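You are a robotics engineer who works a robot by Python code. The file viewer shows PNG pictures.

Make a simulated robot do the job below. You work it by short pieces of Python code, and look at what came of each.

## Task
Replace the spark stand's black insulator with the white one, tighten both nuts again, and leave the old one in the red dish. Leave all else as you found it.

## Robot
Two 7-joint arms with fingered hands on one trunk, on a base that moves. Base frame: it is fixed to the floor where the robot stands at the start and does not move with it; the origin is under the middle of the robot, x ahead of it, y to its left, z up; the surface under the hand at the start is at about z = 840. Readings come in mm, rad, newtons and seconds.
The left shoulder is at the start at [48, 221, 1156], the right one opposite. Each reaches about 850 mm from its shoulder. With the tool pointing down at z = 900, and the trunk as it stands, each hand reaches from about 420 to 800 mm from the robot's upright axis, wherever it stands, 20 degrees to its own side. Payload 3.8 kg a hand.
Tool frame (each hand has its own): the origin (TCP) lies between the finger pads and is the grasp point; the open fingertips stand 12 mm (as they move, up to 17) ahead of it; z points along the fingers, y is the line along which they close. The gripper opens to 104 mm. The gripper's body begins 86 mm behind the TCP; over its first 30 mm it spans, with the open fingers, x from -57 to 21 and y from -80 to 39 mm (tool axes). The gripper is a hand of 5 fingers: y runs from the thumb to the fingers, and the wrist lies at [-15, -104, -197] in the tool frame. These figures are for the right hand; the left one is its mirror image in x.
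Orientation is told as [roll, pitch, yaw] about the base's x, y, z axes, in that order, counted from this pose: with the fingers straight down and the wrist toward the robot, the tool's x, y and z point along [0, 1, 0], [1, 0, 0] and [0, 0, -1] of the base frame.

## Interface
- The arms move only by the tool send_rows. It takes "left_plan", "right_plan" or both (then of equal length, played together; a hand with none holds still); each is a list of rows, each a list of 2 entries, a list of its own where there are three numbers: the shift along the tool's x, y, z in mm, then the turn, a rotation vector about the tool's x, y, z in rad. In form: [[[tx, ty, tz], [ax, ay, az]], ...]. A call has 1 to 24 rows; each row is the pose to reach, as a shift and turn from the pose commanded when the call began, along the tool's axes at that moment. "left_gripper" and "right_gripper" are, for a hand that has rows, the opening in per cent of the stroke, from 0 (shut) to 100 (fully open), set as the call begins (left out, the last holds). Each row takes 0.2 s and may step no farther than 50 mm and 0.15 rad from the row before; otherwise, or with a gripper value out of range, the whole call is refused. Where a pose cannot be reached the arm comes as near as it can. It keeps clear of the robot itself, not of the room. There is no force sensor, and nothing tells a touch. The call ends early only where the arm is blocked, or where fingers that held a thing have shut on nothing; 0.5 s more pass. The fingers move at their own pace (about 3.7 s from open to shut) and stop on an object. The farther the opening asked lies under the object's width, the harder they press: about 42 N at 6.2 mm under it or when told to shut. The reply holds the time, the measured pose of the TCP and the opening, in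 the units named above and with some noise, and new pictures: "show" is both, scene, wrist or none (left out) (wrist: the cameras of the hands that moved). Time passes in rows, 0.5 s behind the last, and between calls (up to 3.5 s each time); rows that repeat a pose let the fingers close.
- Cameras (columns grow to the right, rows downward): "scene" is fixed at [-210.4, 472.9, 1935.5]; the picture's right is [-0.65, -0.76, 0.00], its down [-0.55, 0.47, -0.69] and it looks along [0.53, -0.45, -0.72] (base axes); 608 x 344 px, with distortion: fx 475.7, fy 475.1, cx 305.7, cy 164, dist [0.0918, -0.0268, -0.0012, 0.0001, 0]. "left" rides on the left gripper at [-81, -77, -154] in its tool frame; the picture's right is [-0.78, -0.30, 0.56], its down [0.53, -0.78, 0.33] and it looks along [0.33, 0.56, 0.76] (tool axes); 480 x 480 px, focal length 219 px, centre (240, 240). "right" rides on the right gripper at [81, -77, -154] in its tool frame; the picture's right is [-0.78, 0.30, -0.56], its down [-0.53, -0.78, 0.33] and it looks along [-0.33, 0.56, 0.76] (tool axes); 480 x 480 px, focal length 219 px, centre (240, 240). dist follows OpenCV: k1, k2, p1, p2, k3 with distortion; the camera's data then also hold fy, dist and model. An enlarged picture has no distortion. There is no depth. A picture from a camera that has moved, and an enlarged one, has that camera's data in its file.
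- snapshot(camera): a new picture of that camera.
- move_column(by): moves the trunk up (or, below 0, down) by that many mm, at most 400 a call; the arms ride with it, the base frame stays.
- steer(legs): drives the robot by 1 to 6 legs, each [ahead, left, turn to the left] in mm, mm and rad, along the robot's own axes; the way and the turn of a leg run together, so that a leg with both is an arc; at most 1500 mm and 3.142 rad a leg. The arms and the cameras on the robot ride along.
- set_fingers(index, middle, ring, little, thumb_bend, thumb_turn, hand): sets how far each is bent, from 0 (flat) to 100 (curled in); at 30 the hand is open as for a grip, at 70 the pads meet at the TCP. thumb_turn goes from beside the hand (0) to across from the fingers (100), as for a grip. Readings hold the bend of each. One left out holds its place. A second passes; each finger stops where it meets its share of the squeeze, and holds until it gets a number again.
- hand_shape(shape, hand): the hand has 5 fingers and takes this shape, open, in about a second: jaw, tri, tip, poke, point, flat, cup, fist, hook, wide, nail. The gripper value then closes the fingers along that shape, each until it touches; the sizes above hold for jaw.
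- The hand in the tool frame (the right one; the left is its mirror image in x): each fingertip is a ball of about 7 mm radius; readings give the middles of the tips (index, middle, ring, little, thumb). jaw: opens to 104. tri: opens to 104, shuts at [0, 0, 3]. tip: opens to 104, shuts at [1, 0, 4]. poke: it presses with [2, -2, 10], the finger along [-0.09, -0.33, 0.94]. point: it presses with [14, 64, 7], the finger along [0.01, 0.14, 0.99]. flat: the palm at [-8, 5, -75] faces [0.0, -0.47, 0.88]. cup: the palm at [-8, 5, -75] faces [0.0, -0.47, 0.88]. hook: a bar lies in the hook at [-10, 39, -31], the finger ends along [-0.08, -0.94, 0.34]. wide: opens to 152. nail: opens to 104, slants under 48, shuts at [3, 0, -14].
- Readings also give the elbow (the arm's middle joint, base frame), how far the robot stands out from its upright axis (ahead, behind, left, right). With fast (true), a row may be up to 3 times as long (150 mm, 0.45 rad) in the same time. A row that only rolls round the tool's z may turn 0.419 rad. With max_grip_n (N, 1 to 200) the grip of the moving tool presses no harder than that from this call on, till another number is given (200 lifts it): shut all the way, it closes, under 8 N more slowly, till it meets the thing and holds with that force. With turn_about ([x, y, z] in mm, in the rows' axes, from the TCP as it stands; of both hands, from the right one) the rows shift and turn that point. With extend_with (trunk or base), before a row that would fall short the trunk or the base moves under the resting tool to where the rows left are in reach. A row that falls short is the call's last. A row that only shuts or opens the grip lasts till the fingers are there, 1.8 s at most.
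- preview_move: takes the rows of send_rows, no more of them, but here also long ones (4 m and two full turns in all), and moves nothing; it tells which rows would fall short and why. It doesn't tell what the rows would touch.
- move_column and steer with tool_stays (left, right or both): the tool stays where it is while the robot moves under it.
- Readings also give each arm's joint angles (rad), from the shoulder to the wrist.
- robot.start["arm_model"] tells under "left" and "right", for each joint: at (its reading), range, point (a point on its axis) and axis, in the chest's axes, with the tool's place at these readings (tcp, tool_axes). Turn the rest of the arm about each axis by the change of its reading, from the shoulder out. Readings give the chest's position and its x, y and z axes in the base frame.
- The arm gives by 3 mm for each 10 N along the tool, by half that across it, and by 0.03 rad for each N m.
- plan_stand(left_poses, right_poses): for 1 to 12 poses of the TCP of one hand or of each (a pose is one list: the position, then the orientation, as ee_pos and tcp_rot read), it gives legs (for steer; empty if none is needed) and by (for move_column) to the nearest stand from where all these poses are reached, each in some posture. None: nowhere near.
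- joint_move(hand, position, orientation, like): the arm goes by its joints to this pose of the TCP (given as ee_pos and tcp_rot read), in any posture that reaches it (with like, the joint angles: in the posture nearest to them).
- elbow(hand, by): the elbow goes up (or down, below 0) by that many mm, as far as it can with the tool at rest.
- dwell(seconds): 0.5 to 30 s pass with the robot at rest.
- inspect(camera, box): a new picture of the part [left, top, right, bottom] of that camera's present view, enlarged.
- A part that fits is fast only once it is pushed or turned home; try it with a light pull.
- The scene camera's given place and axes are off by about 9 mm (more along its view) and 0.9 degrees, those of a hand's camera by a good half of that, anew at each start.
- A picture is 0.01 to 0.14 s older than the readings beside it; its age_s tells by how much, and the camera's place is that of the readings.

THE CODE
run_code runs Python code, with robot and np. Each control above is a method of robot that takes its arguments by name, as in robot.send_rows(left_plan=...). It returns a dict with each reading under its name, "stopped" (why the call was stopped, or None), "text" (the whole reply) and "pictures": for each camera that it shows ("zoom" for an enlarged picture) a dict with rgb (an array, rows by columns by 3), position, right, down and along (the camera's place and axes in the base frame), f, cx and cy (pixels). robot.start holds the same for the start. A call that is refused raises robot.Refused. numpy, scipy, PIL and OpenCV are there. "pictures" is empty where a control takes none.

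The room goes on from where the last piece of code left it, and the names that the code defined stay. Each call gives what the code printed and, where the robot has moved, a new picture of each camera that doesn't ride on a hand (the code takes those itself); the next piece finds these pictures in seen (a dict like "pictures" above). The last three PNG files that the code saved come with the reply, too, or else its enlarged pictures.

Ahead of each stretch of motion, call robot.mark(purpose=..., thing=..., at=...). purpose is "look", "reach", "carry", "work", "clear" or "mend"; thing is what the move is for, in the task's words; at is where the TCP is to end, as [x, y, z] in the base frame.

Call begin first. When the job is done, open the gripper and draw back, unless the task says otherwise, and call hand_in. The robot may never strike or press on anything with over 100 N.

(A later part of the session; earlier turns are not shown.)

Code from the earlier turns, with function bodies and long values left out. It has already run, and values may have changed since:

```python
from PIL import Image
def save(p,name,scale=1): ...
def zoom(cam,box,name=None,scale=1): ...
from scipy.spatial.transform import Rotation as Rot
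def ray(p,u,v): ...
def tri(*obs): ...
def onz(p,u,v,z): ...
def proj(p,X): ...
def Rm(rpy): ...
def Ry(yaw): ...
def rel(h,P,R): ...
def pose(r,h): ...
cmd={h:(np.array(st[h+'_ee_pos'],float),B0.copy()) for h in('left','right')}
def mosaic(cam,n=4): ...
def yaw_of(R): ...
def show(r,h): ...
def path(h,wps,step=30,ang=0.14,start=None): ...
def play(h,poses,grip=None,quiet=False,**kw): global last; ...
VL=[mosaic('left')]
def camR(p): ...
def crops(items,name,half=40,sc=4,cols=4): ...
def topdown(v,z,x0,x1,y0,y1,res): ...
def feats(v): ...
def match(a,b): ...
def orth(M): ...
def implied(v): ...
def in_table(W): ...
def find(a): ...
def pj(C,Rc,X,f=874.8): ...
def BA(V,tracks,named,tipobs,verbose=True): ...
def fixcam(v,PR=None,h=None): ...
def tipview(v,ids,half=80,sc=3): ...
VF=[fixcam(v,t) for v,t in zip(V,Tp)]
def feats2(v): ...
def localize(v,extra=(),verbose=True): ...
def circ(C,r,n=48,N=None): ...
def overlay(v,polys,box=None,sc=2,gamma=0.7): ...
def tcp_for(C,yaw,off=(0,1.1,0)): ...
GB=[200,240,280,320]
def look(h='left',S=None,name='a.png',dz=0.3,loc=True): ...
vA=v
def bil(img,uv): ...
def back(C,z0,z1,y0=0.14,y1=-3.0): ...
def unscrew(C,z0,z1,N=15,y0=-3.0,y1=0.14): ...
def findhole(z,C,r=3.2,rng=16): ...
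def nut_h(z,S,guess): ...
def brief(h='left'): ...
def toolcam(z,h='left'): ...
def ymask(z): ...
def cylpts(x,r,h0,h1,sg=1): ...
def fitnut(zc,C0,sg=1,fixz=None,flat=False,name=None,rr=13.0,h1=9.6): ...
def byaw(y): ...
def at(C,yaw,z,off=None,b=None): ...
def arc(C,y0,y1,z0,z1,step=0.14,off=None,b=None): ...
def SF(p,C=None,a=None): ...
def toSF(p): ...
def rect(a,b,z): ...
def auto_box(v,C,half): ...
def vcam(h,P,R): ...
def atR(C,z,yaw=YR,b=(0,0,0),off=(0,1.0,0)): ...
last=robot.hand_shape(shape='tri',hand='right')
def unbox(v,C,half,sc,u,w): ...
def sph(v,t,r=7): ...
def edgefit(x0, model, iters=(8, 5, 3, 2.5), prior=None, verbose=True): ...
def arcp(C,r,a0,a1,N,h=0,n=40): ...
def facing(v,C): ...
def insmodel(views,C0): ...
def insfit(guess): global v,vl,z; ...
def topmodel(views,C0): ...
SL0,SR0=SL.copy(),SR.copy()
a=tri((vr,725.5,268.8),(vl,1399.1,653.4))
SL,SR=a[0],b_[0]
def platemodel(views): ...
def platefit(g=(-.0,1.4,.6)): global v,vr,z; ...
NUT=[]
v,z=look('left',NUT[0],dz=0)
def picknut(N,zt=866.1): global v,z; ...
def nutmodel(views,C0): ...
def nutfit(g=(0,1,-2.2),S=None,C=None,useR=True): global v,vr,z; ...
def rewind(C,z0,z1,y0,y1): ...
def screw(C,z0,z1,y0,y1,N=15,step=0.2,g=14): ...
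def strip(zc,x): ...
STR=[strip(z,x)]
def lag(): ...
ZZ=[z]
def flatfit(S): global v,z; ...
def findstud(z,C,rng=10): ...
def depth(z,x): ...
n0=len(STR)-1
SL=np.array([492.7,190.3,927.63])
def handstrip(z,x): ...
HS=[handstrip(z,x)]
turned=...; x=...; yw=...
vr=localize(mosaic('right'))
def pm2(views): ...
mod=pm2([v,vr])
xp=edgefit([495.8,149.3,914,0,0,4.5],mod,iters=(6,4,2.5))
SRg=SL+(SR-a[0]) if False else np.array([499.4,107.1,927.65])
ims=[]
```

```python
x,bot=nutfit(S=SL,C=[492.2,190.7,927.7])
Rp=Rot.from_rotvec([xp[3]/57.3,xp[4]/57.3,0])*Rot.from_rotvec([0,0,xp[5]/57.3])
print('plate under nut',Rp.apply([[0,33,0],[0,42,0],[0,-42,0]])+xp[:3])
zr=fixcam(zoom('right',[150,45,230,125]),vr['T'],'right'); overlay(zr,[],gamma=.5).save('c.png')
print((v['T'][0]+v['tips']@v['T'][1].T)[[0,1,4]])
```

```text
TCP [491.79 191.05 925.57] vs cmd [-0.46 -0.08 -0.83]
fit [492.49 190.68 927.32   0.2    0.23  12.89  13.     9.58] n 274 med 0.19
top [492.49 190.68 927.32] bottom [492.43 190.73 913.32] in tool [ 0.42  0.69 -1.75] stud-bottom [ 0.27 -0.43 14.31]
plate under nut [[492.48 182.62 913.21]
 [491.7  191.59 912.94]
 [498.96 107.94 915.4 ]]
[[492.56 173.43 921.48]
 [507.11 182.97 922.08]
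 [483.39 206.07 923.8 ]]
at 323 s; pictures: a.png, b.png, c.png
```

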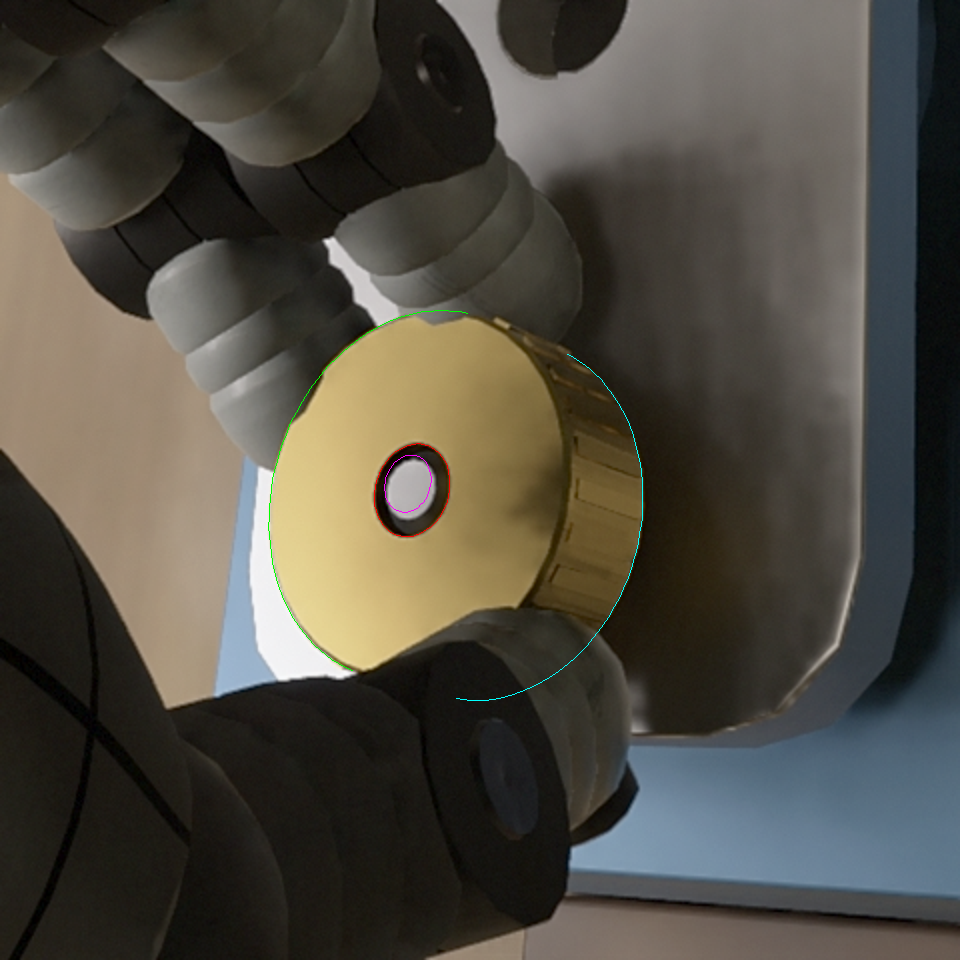

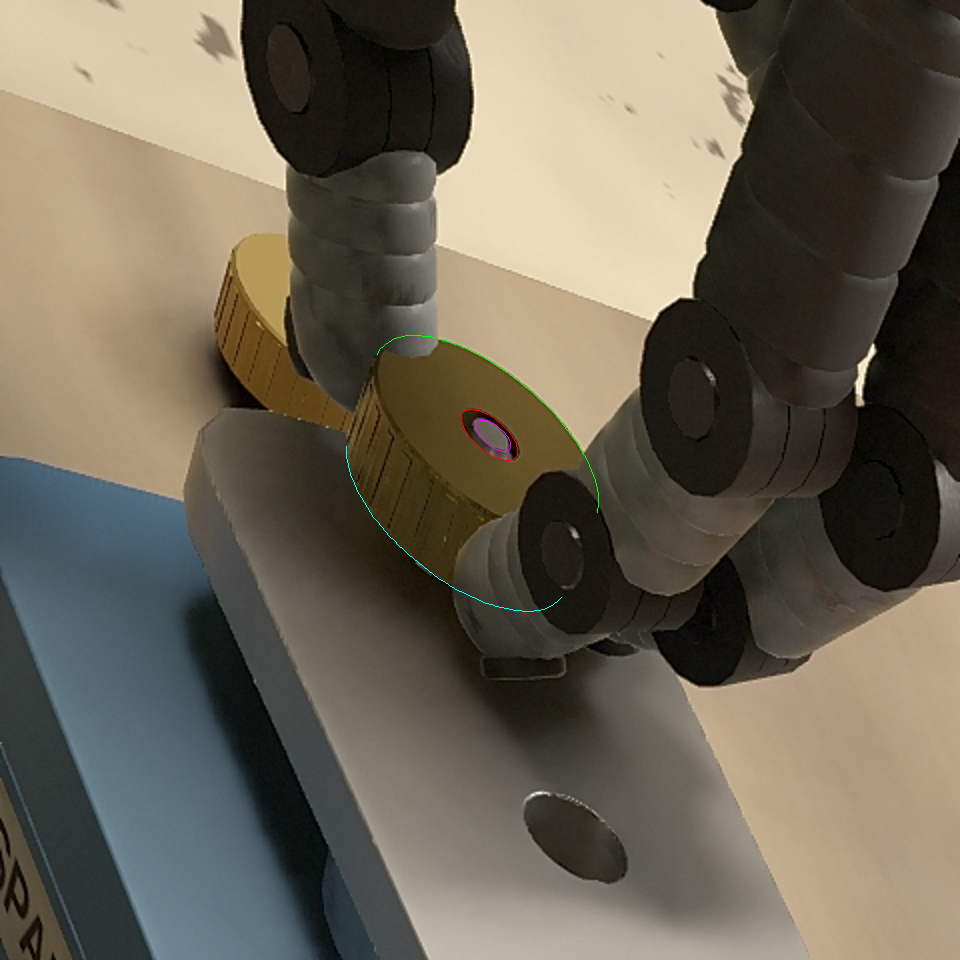

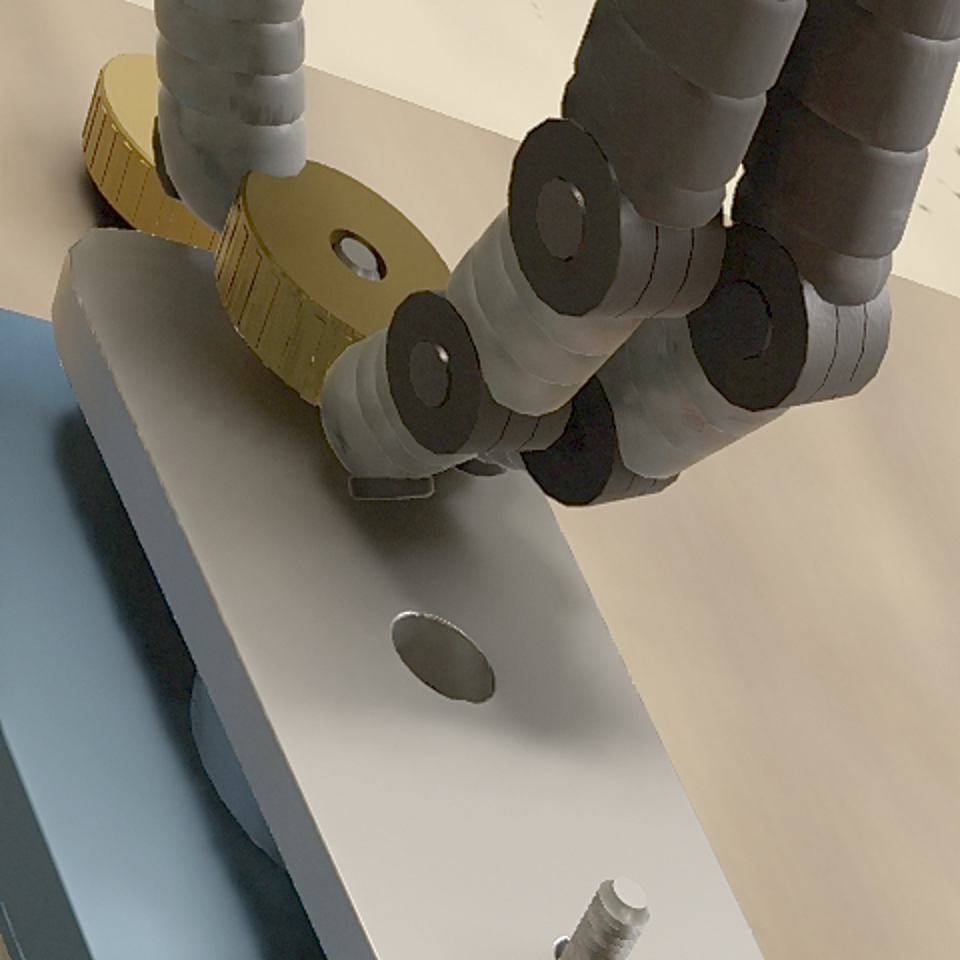

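```python
SL=np.array([492.4,190.6,927.63])
rows=[rel('left',*at(SL,y,926.6)) for y in np.linspace(-0.8,1.8,14)]
t=robot.preview_move(left_plan=rows)['text']; print(t[:200])
ye=1.7 if t.startswith('every') else 1.2
robot.mark(purpose='mend',thing='left nut',at=[492,190,927])
play('left',arc(SL,yw,ye,926.6,927.0,.16)); turned-=ye-yw; yw=ye; turnedL=turned
robot.mark(purpose='clear',thing='left nut',at=[492,190,960])
P,R=cmd['left']
play('left',[(P,R)]*3+path('left',[(P+[0,0,30],R,10)]),grip=37)
robot.mark(purpose='reach',thing='right nut',at=[float(NUT[1][0]),float(NUT[1][1]),866])
bN=np.array([-0.7,0.7,0]); YN=0.0
play('left',path('left',[([513,268,955],Ry(0.3),30),(*at(NUT[1],YN,910,b=bN,off=(0,1.2,0)),18),(*at(NUT[1],YN,884,b=bN,off=(0,1.2,0)),9)]))
v,z=look('left',NUT[1],dz=0); vr=localize(mosaic('right'),verbose=False)
xp=edgefit([495.3,149.7,914,0,0,4.9],pm2([vr]),iters=(6,4,2.5),prior=[.3,.3,.3,9,9,9])
overlay(vr,[p for w,p in pm2([vr])(xp)],auto_box(vr,xp[:3],200),2.4).save('b.png'); save(v,'c.png',.5)
```

```text
every row is in reach
left fingertips at the last pose, as now bent (base frame): [[498.0, 205.0, 922.0], [480.0, 201.0, 922.0], [469.0, 179.0, 991.0], [458.0, 175.0, 996.0], [496.0, 172.0, 924.0]]
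t=327.1 left pos [492.4 188.8 925.8] rot [-0.002, -0.002, 1.7] err [-0.63  0.68 -1.2 ] [0.002, -0.002, -0.0] w 15.4 stop None
t=329.6 left pos [491.9 189.8 955.5] rot [-0.001, 0.0, 1.698] err [-1.13  1.68 -1.5 ] [0.0, -0.001, -0.002] w 39.9 stop None
t=333.5 left pos [518.4 295.4 883.1] rot [0.0, 0.003, -0.001] err [-2.73  1.2  -0.9 ] [0.0, 0.003, -0.001] w 39.9 stop None
loc n 112 med 0.09 TCP [518.71 294.86 883.84] sd [0.04 0.1  0.09] vs cmd [-2.42  0.66 -0.16] vs read [ 0.2  -0.22  0.3 ] rot vs cmd mrad [ 1.84  2.05 -1.28]
stud in tool [ 0.01  2.95 15.76]
[[-8.6, 25.5, 4.3], [8.8, 27.0, 4.4], [25.2, -7.4, -54.4], [35.9, -8.2, -62.5], [-0.9, -28.9, 2.6]]
fit [495.6  148.55 914.05  -0.6   -0.12   3.81] n 210 med 0.11
at 333 s; pictures: scene, a.png, b.png, c.png
```

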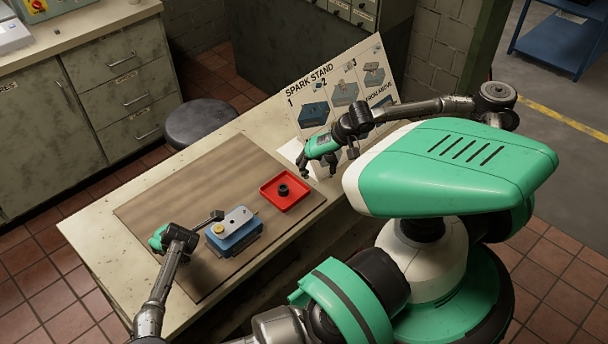

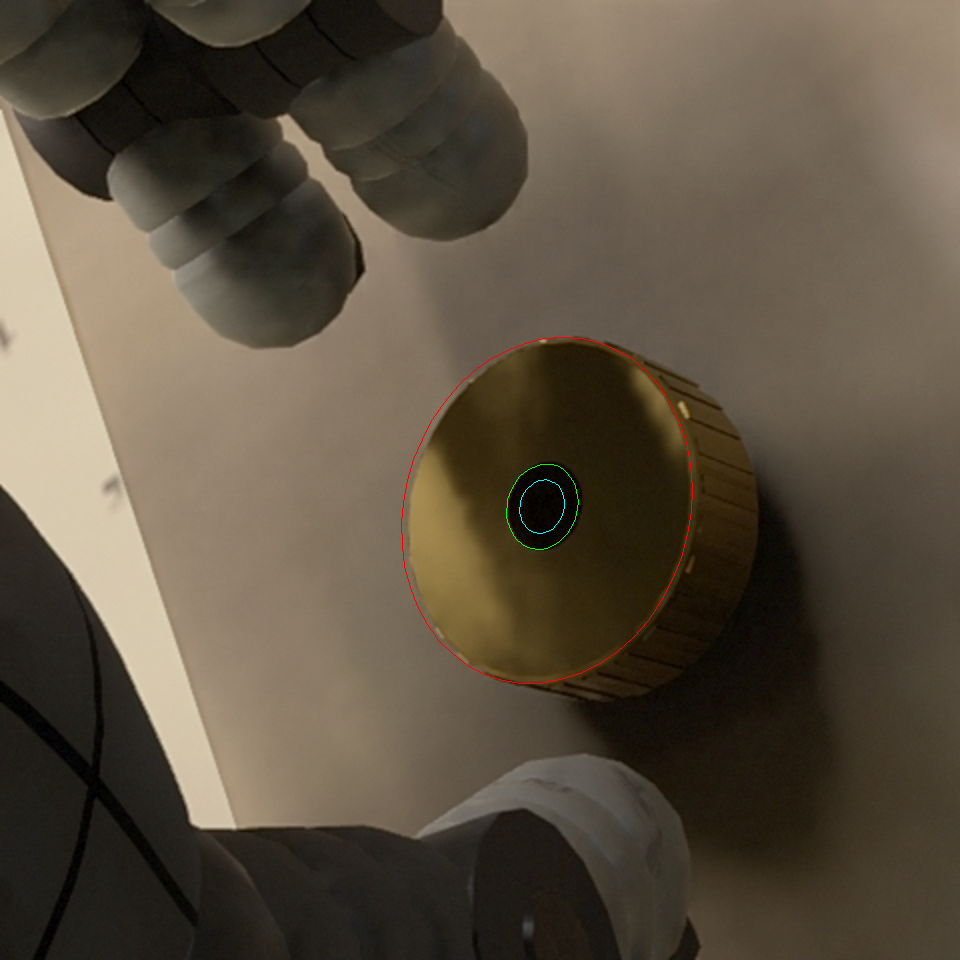

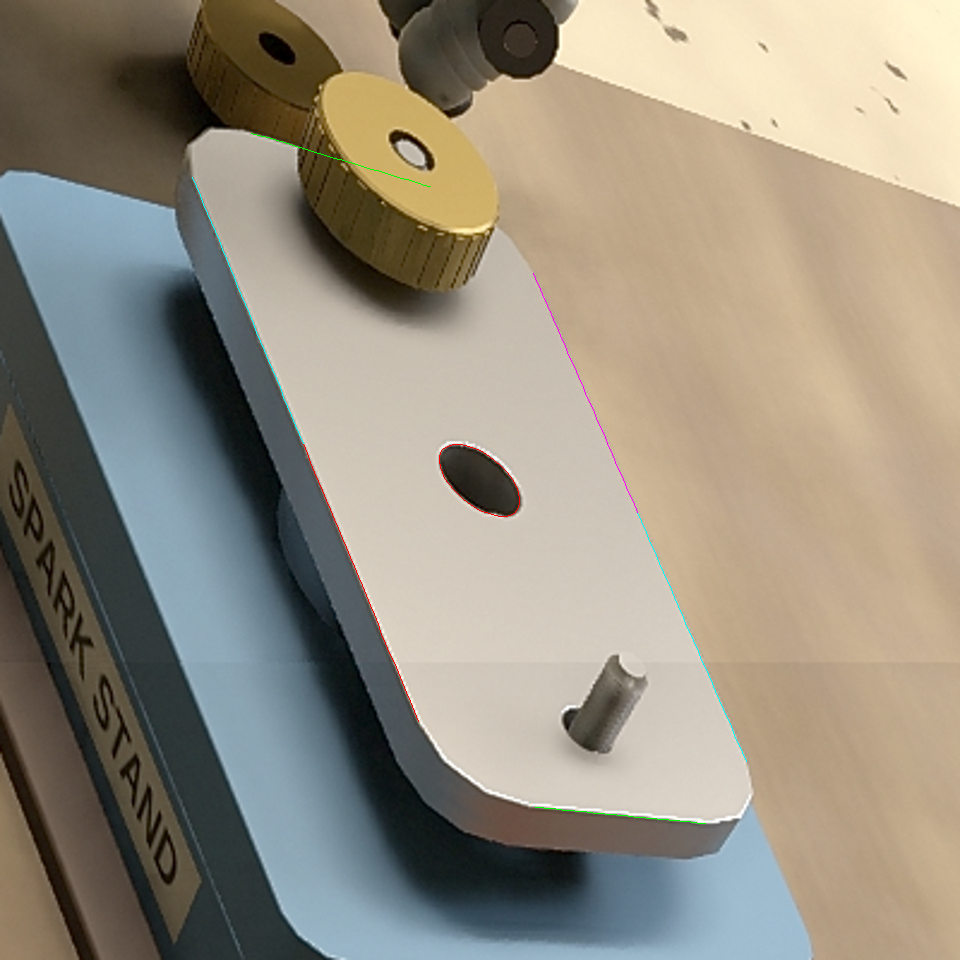

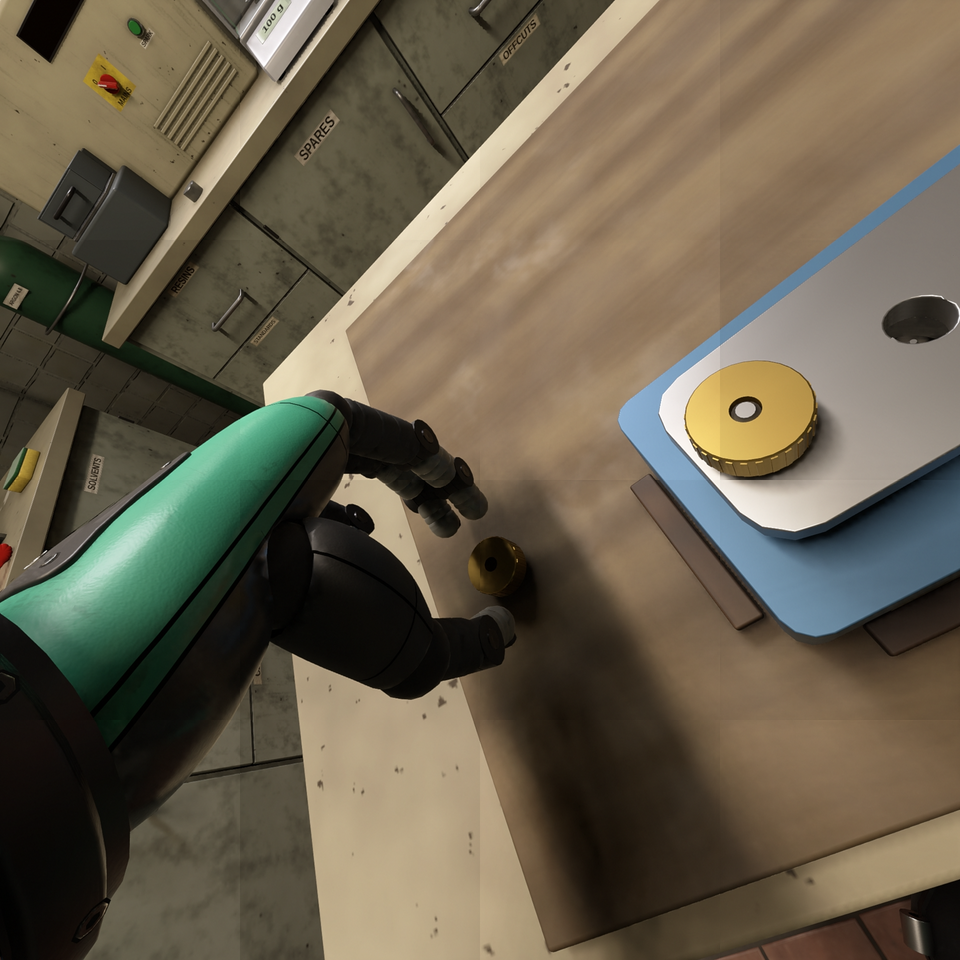

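```python
SR=onz(*unbox(vr,xp[:3],200,2.4,631.5,666),927.65); SL=onz(*unbox(vr,xp[:3],200,2.4,411,152.5),927.63); print(SL,SR,np.linalg.norm(SL-SR))
za=picknut(NUT[1],865.9)
robot.mark(purpose='carry',thing='right nut',at=[499,107,931])
P,R=cmd['left']
offN=(-0.2,1.7,0); bN=np.array([-0.8,1.2,-.5]); Y0=0.2
play('left',path('left',[(P+[0,0,12],R,6),(P+[-2,-5,55],R,16),([514,258,962],Ry(0.05),28),([500,122,972],Ry(Y0),30),(*at(SR,Y0,957,b=bN,off=offN),10),(*at(SR,Y0,944.5,b=bN,off=offN),4)]))
x,bot=nutfit((-.2,1.7,-1.6),SR)
```

```text
[492.53 189.75 927.63] [498.77 105.76 927.65] 84.2214829077217
t=334.9 left pos [521.8 293.6 866.3] rot [0.0, 0.001, -0.001] err [-0.79 -0.74 -0.13] [0.0, 0.001, -0.001] w 39.9 stop None
   TCP [521.91 293.89 866.26] vs cmd [-0.68 -0.45 -0.17]
e [-1.38  1.01 -0.36]
t=336.4 left pos [522.5 295.1 864.5] rot [0.0, 0.001, -0.001] err [ 0.94  0.   -1.66] [0.0, 0.001, -0.001] w 21.4 stop None
   TCP [521.14 293.95 865.55] vs cmd [-0.42 -1.15 -0.61]
[[-8.7, 17.4, 3.4], [8.2, 17.6, 2.3], [25.2, -7.8, -61.9], [36.2, -6.9, -68.0], [-0.8, -16.3, 2.0]]
t=340.6 left pos [498.6 104.3 944.5] rot [0.004, 0.0, 0.2] err [ 0.74 -0.11 -0.5 ] [0.004, 0.001, -0.0] w 21.3 stop None
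   TCP [499.05 105.31 944.99] vs cmd [ 1.18  0.9  -0.01]
fit [500.12 106.99 947.74   1.13   1.    12.72  13.     9.56] n 280 med 0.25
top [500.12 106.99 947.74] bottom [499.88 107.27 933.74] in tool [ 1.45  1.38 -2.75] stud-bottom [-1.11 -1.51 -6.09]
at 341 s; pictures: scene, a.png, b.png
```

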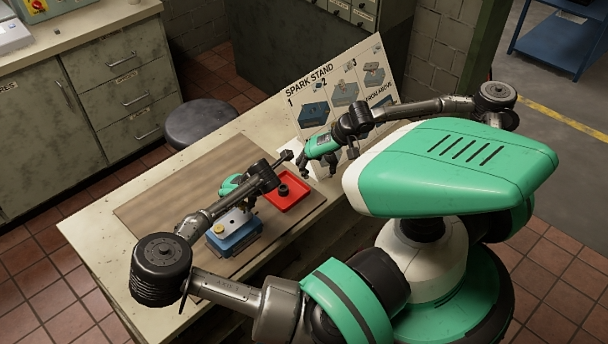

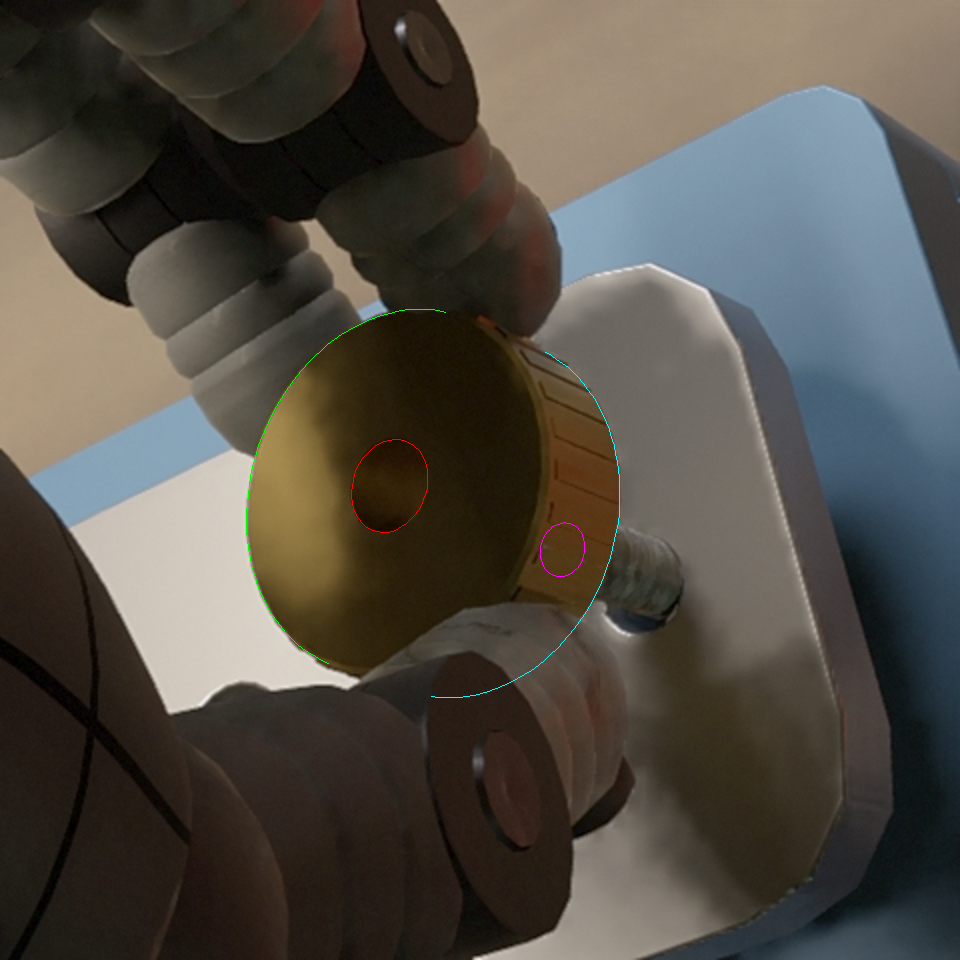

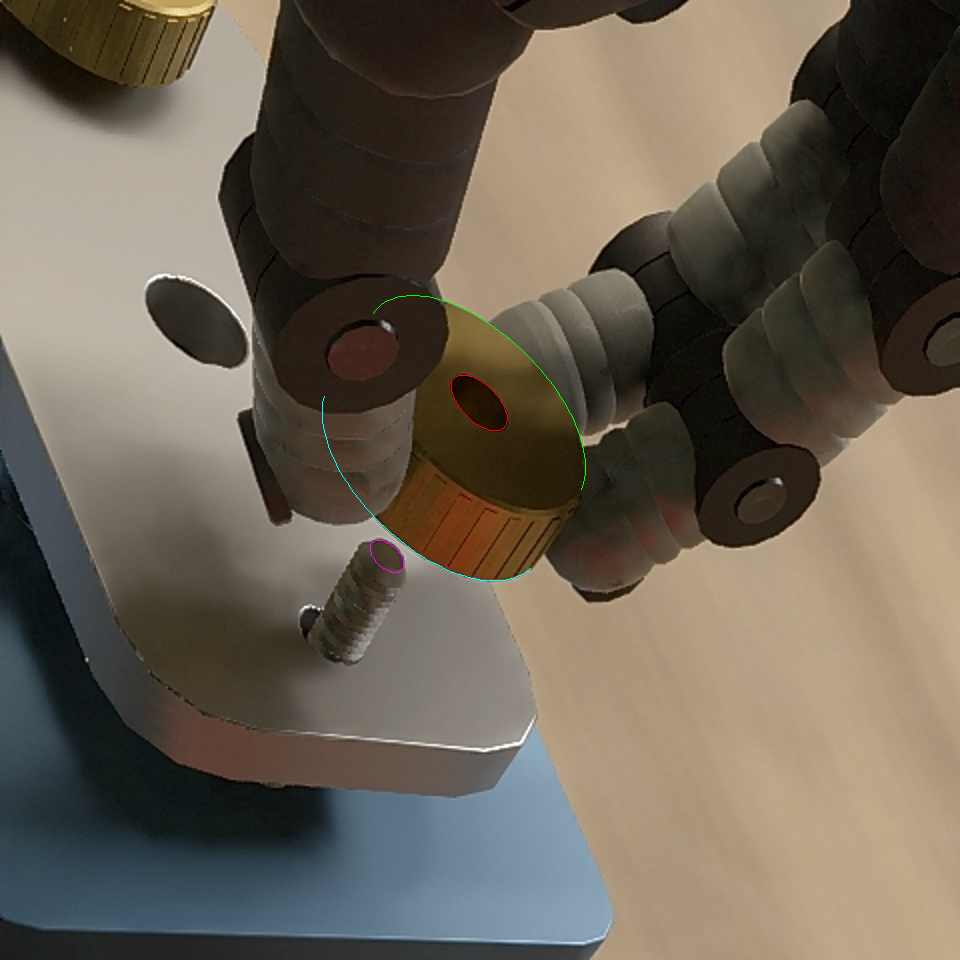

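```python
P,R=cmd['left']
play('left',path('left',[(P+[-1.1,-1.4,-5.0],R,1.8)]))
x,bot=nutfit((1.4,1.4,-2.7),SR)
```

```text
t=341.7 left pos [495.8 104.3 939.6] rot [0.004, -0.002, 0.2] err [-0.96  1.29 -0.4 ] [0.004, -0.001, 0.0] w 20.8 stop None
   TCP [496.23 103.93 940.12] vs cmd [-0.54  0.91  0.12]
fit [497.33 105.64 942.86   1.1    1.03  12.72  13.     9.59] n 282 med 0.26
top [497.33 105.64 942.86] bottom [497.08 105.91 928.86] in tool [ 1.48  1.42 -2.72] stud-bottom [ 1.69 -0.16 -1.21]
at 342 s; pictures: scene, a.png, b.png
```

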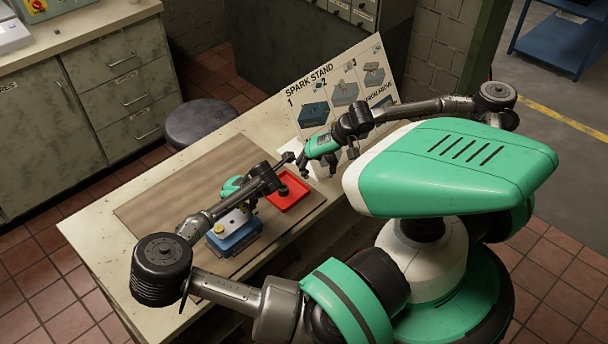

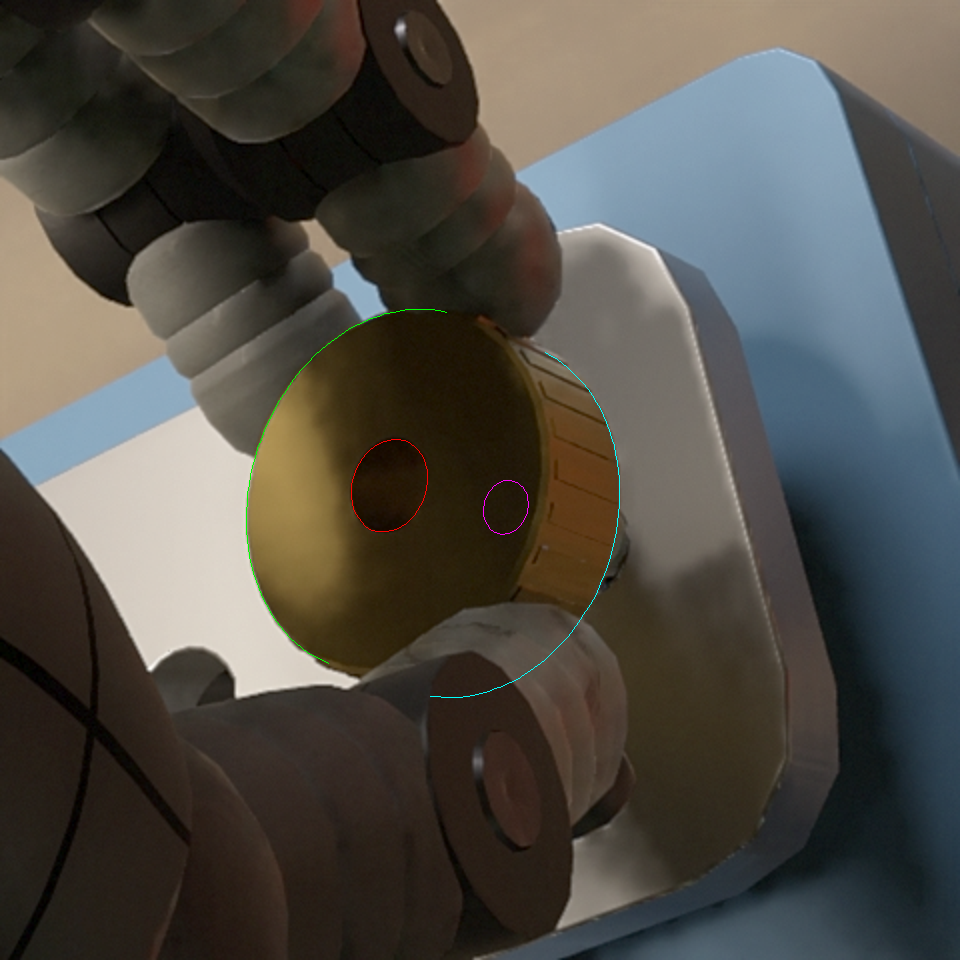

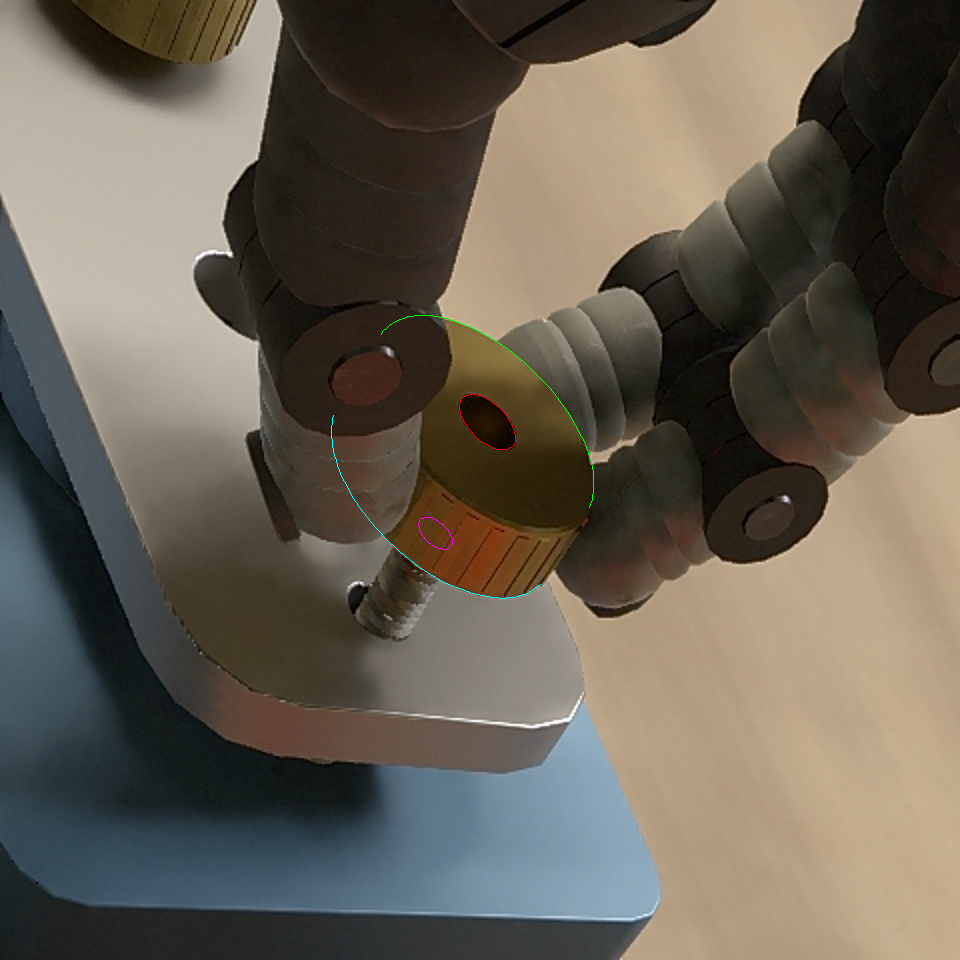

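```python
P,R=cmd['left']
play('left',[(P+[1.0,-.1,-.4],R)])
x,bot=nutfit((1.4,1.4,-2.7),SR); e=SR-bot
if np.linalg.norm(e[:2])<0.95:
    P,R=cmd['left']; d=np.r_[e[:2]*.6,0]; dz=x[2]-931.6
    play('left',path('left',[(P+d+[0,0,-1],R,1),(P+d+[0,0,-4],R,1.3),(P+d+[0,0,-dz],R,2.0)]))
    x,bot=nutfit((1.2,1.4,-2.9),SR)
```

```text
t=342.4 left pos [496.5 103.4 938.1] rot [0.004, -0.002, 0.2] err [-1.26  0.49 -1.5 ] [0.004, -0.001, 0.0] w 20.7 stop None
   TCP [497.61 103.19 939.22] vs cmd [-0.16  0.27 -0.38]
fit [498.12 105.63 941.96   0.81   0.21  12.71  12.98   9.59] n 291 med 0.26
top [498.12 105.63 941.96] bottom [498.07 105.83 927.96] in tool [ 2.31  0.98 -2.73] stud-bottom [ 0.7  -0.08 -0.31]
t=344.5 left pos [497.5 103.6 928.1] rot [0.004, -0.002, 0.2] err [-0.69  0.73 -1.14] [0.004, -0.001, 0.0] w 20.6 stop None
   TCP [498.39 104.13 929.28] vs cmd [0.2  1.26 0.04]
fit [499.1  106.27 931.89   0.4   -0.01  12.76  13.01   9.61] n 289 med 0.25
top [499.1  106.27 931.89] bottom [499.11 106.37 917.89] in tool [ 1.97  1.12 -2.6 ] stud-bottom [-0.34 -0.61  9.76]
at 345 s; pictures: scene, a.png, b.png
```

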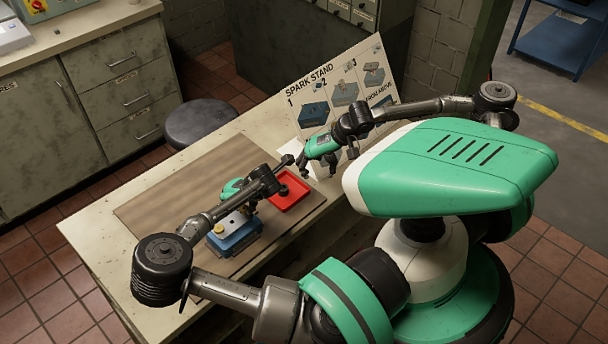

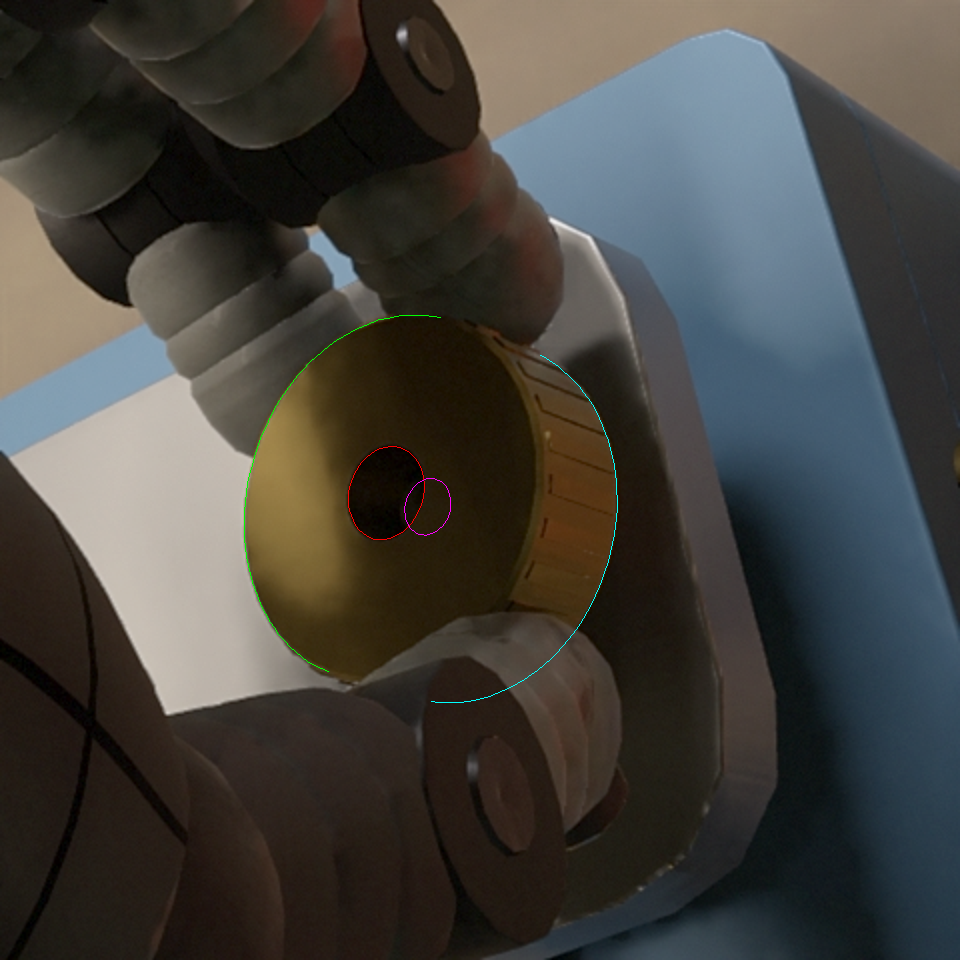

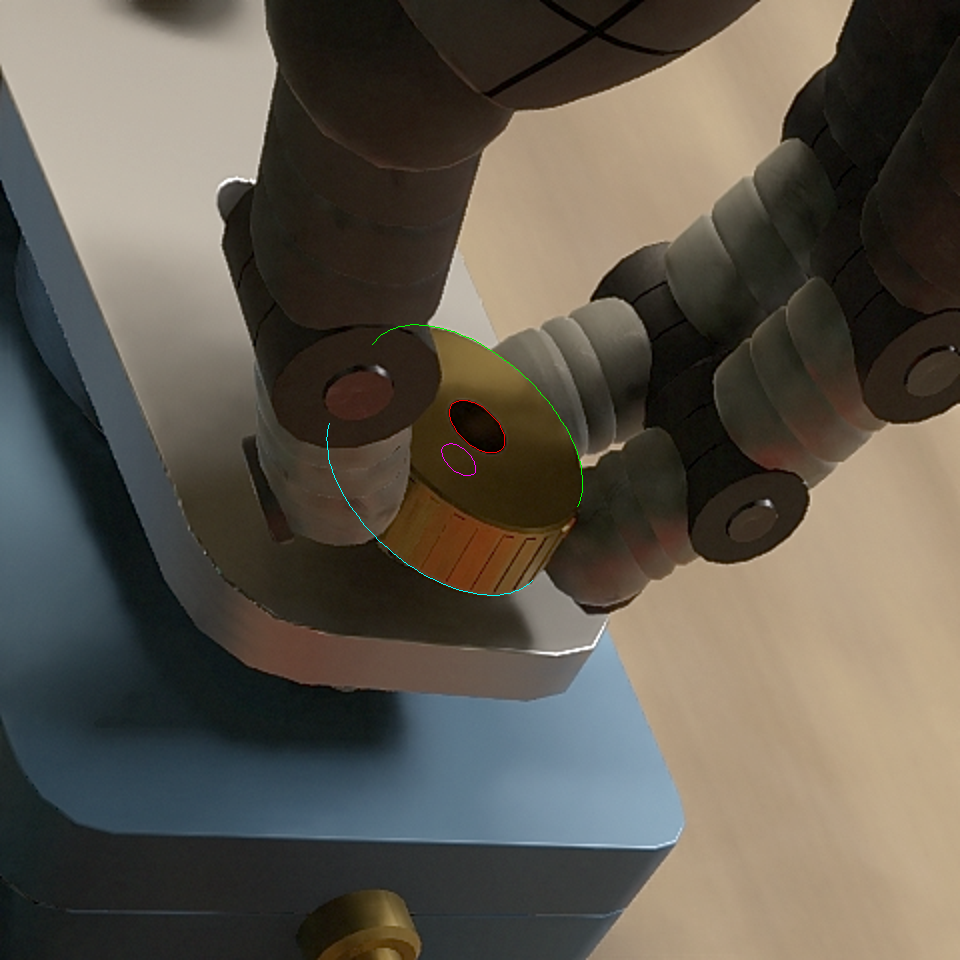

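```python
import warnings; warnings.filterwarnings('ignore')
robot.mark(purpose='work',thing='right nut',at=[499,106,927])
SR=np.array([498.9,106.0,927.65])
BY={'y':[-3.2,0.3],'b':np.array([[-0.3,0.7,0],[0.1,1.0,0]])}; OFF=np.array([0,1.6,0])
def rtop(S,g,name='b.png'):
    global vr,zr
    vr=localize(mosaic('right'),verbose=False); C=np.array([*S[:2],g]); u,w=proj(vr,C)/4
    zr=fixcam(zoom('right',[int(u)-40,max(0,int(w)-35),int(u)+40,max(0,int(w)-35)+80]),vr['T'],'right')
    uv,s=findhole(zr,C,rng=7); hs=np.arange(925,935,.02); e=np.linalg.norm(proj(zr,np.c_[np.tile(S[:2],(len(hs),1)),hs])-uv,axis=1)
    print('   right cam: top %.2f off %.2f px score %.2f'%(hs[e.argmin()],e.min(),s)); overlay(zr,[circ([*S[:2],hs[e.argmin()]],3.25)]).save(name); return hs[e.argmin()]
print(at(SR,.2,929,off=(1.7,1.2,0))[0],cmd['left'][0])
play('left',arc(SR,0.2,-3.2,928.8,927.8,0.16,off=(1.5,1.3,0))); turned=3.4
top=rtop(SR,931.4); save(zoom('left',GB),'a.png',2)
for k in range(2):
    ex=932.0-turned/6.283
    rewind(SR,cmd['left'][0][2]+.3,ex-1.6,-3.2,0.3)
    x,bot=nutfit(S=SR,C=[*SR[:2],ex]); print('== open: turns %.2f top %.2f expected %.2f'%(turned/6.283,x[2],ex))
    if abs(x[2]-ex)>0.7: break
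    screw(SR,ex-1.6,ex-2.3,0.3,-3.2); turned+=3.5
    top=rtop(SR,ex-.55)
```

```text
[497.97 103.1  929.  ] [498.19 102.87 929.24]
t=349.3 left pos [499.  107.6 927.1] rot [0.001, 0.0, 3.083] err [-1.59  0.88 -0.7 ] [-0.001, 0.0, -0.0] w 20.6 stop None
   right cam: top 931.56 off 0.85 px score 0.60
   TCP [496.97 103.91 929.68] vs cmd [-0.3  -0.62 -0.18]
fit [499.09 106.22 931.41  -0.04  -0.05  12.81  13.06   9.58] n 336 med 0.29
top [499.09 106.22 931.41] bottom [499.1  106.21 917.41] in tool [ 1.58  2.72 -1.72] stud-bottom [-0.2  -0.21 10.24]
== open: turns 0.54 top 931.41 expected 931.46
t=358.1 left pos [501.6 106.4 928.2] rot [0.012, -0.005, 3.082] err [ 0.8   1.19 -0.96] [-0.012, 0.006, -0.001] w 21.7 stop None
   right cam: top 931.30 off 0.90 px score 0.60
   TCP [497.08 104.76 929.46] vs cmd [-0.19  0.23  0.16]
fit [498.93 106.03 931.03   0.13   0.12  12.77  13.     9.63] n 336 med 0.28
top [498.93 106.03 931.03] bottom [498.91 106.07 917.03] in tool [ 0.67  2.16 -1.56] stud-bottom [-0.01 -0.07 10.62]
== open: turns 1.10 top 931.03 expected 930.90
t=368.0 left pos [501.6 104.3 928.6] rot [0.001, -0.002, 3.079] err [ 0.8  -0.91 -0.  ] [-0.001, 0.002, -0.004] w 20.4 stop None
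   right cam: top 930.86 off 0.41 px score 0.57
at 368 s; pictures: scene, a.png, b.png
```

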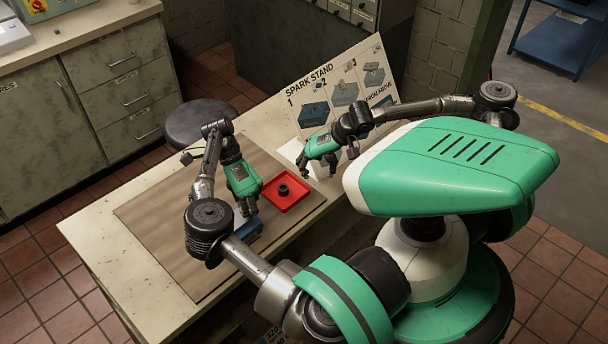

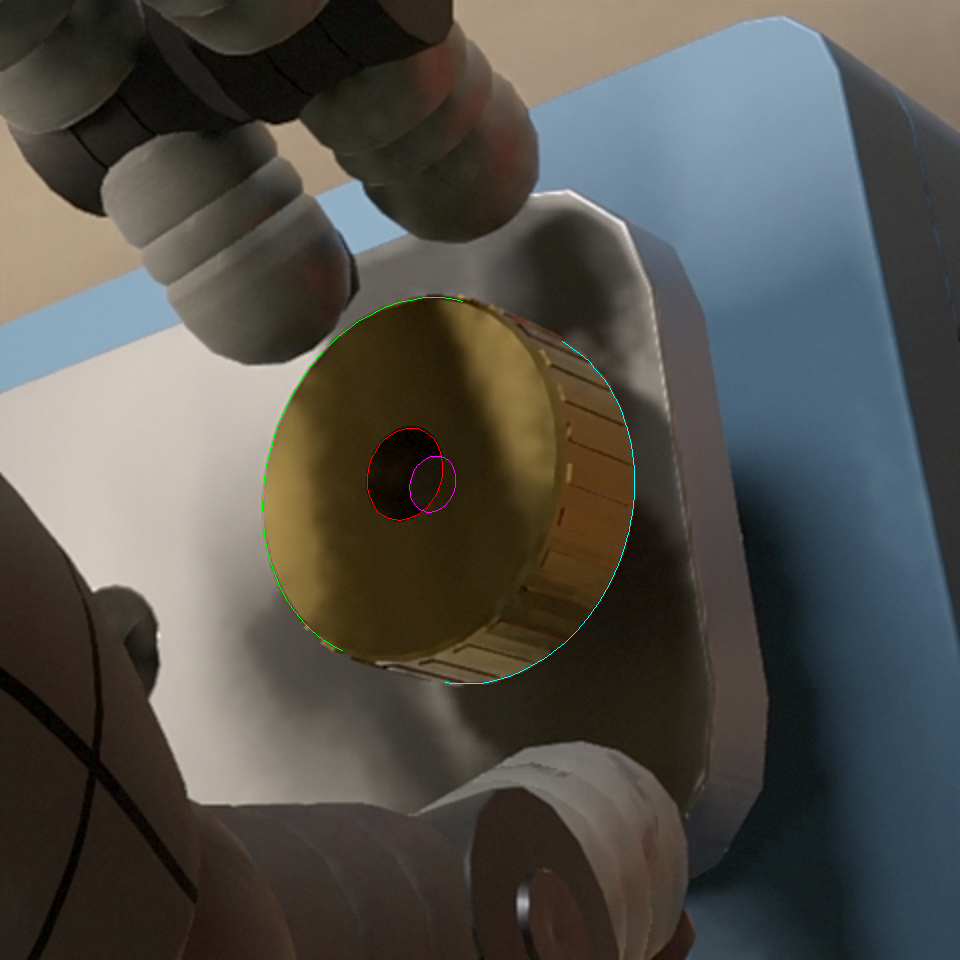

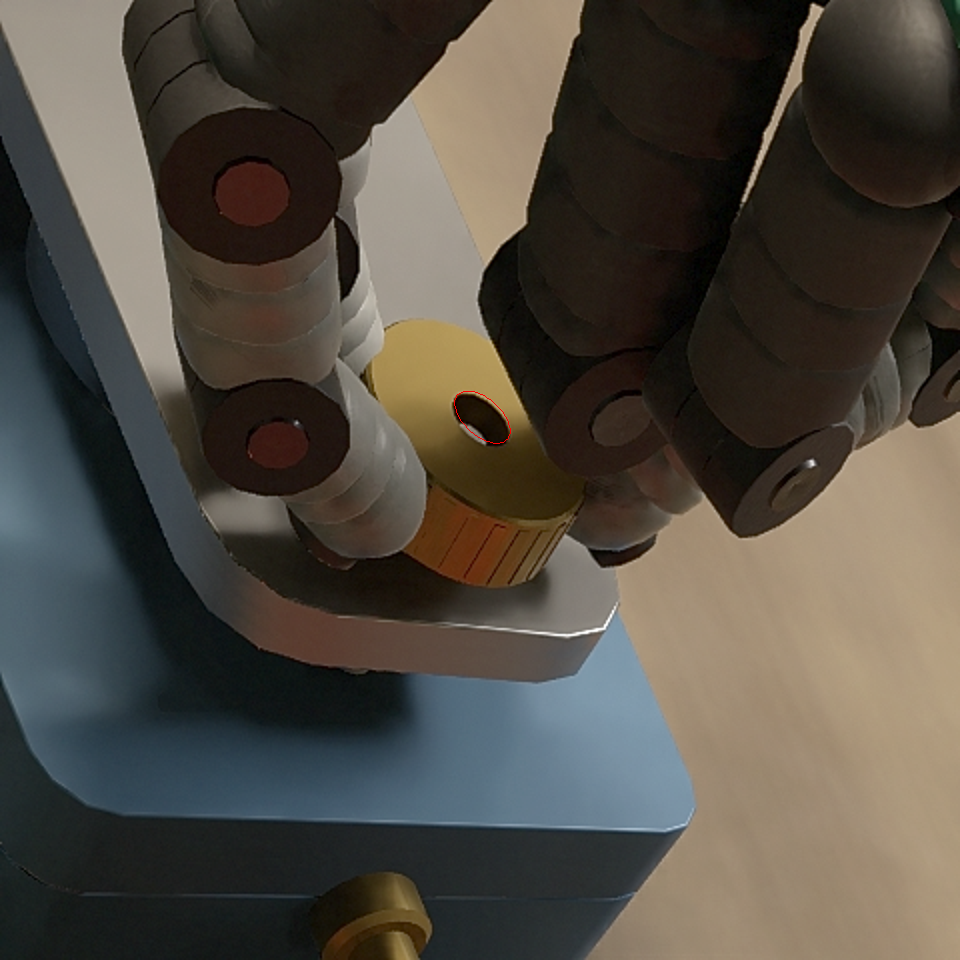

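```python
for k in range(4):
    ex=932.1-turned/6.283
    rewind(SR,cmd['left'][0][2]+.3,ex-1.6,-3.2,0.3)
    x,bot=nutfit(S=SR,C=[*SR[:2],ex]); print('== open: turns %.2f top %.2f expected %.2f'%(turned/6.283,x[2],ex))
    if abs(x[2]-ex)>0.7 or k==3: break
    screw(SR,ex-1.6,ex-2.2,0.3,-3.2); turned+=3.5
xp=edgefit([495.6,148.4,914,0,0,4.0],pm2([v,vr]),iters=(6,4,2.5))
```

```text
TCP [496.69 104.66 928.91] vs cmd [-0.58  0.13  0.06]
fit [499.02 106.06 930.38   0.01   0.08  12.81  13.04   9.59] n 330 med 0.3
top [499.02 106.06 930.38] bottom [499.01 106.06 916.38] in tool [ 0.66  2.64 -1.46] stud-bottom [-0.11 -0.06 11.27]
== open: turns 1.66 top 930.38 expected 930.44
t=378.2 left pos [499.8 105.  927.7] rot [0.007, -0.004, 3.082] err [-1.   -0.21 -0.54] [-0.007, 0.004, -0.001] w 20.5 stop None
   TCP [496.41 104.38 927.85] vs cmd [-0.86 -0.15 -0.44]
fit [499.03 105.9  929.91   0.29   0.1   12.75  13.04   9.59] n 332 med 0.37
top [499.03 105.9  929.91] bottom [499.01 105.97 915.91] in tool [ 0.69  2.95 -2.06] stud-bottom [-0.11  0.03 11.74]
== open: turns 2.21 top 929.91 expected 929.89
t=388.4 left pos [500.1 105.  928. ] rot [0.008, -0.006, 3.08] err [-0.7  -0.21  0.31] [-0.008, 0.006, -0.003] w 21.0 stop None
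   TCP [496.49 105.42 928.44] vs cmd [-0.78  0.89  0.71]
fit [498.78 105.88 929.24   0.06   0.2   12.76  13.03   9.66] n 338 med 0.31
top [498.78 105.88 929.24] bottom [498.73 105.9  915.24] in tool [-0.21  2.33 -0.79] stud-bottom [ 0.17  0.1  12.41]
== open: turns 2.77 top 929.24 expected 929.33
t=398.2 left pos [499.  103.9 925.8] rot [0.008, -0.005, 3.076] err [-1.8  -1.31 -1.33] [-0.008, 0.005, -0.007] w 22.3 stop None
   TCP [496.25 104.8  927.43] vs cmd [-1.02  0.27  0.25]
fit [498.53 105.76 928.71   0.01   0.12  12.77  13.     9.7 ] n 334 med 0.32
top [498.53 105.76 928.71] bottom [498.5  105.76 914.71] in tool [ 0.24  2.46 -1.29] stud-bottom [ 0.4   0.24 12.94]
== open: turns 3.33 top 928.71 expected 928.77
fit [495.6  148.84 913.56  -0.77  -0.26   3.26] n 229 med 0.28
at 403 s; pictures: scene, a.png, b.png
```

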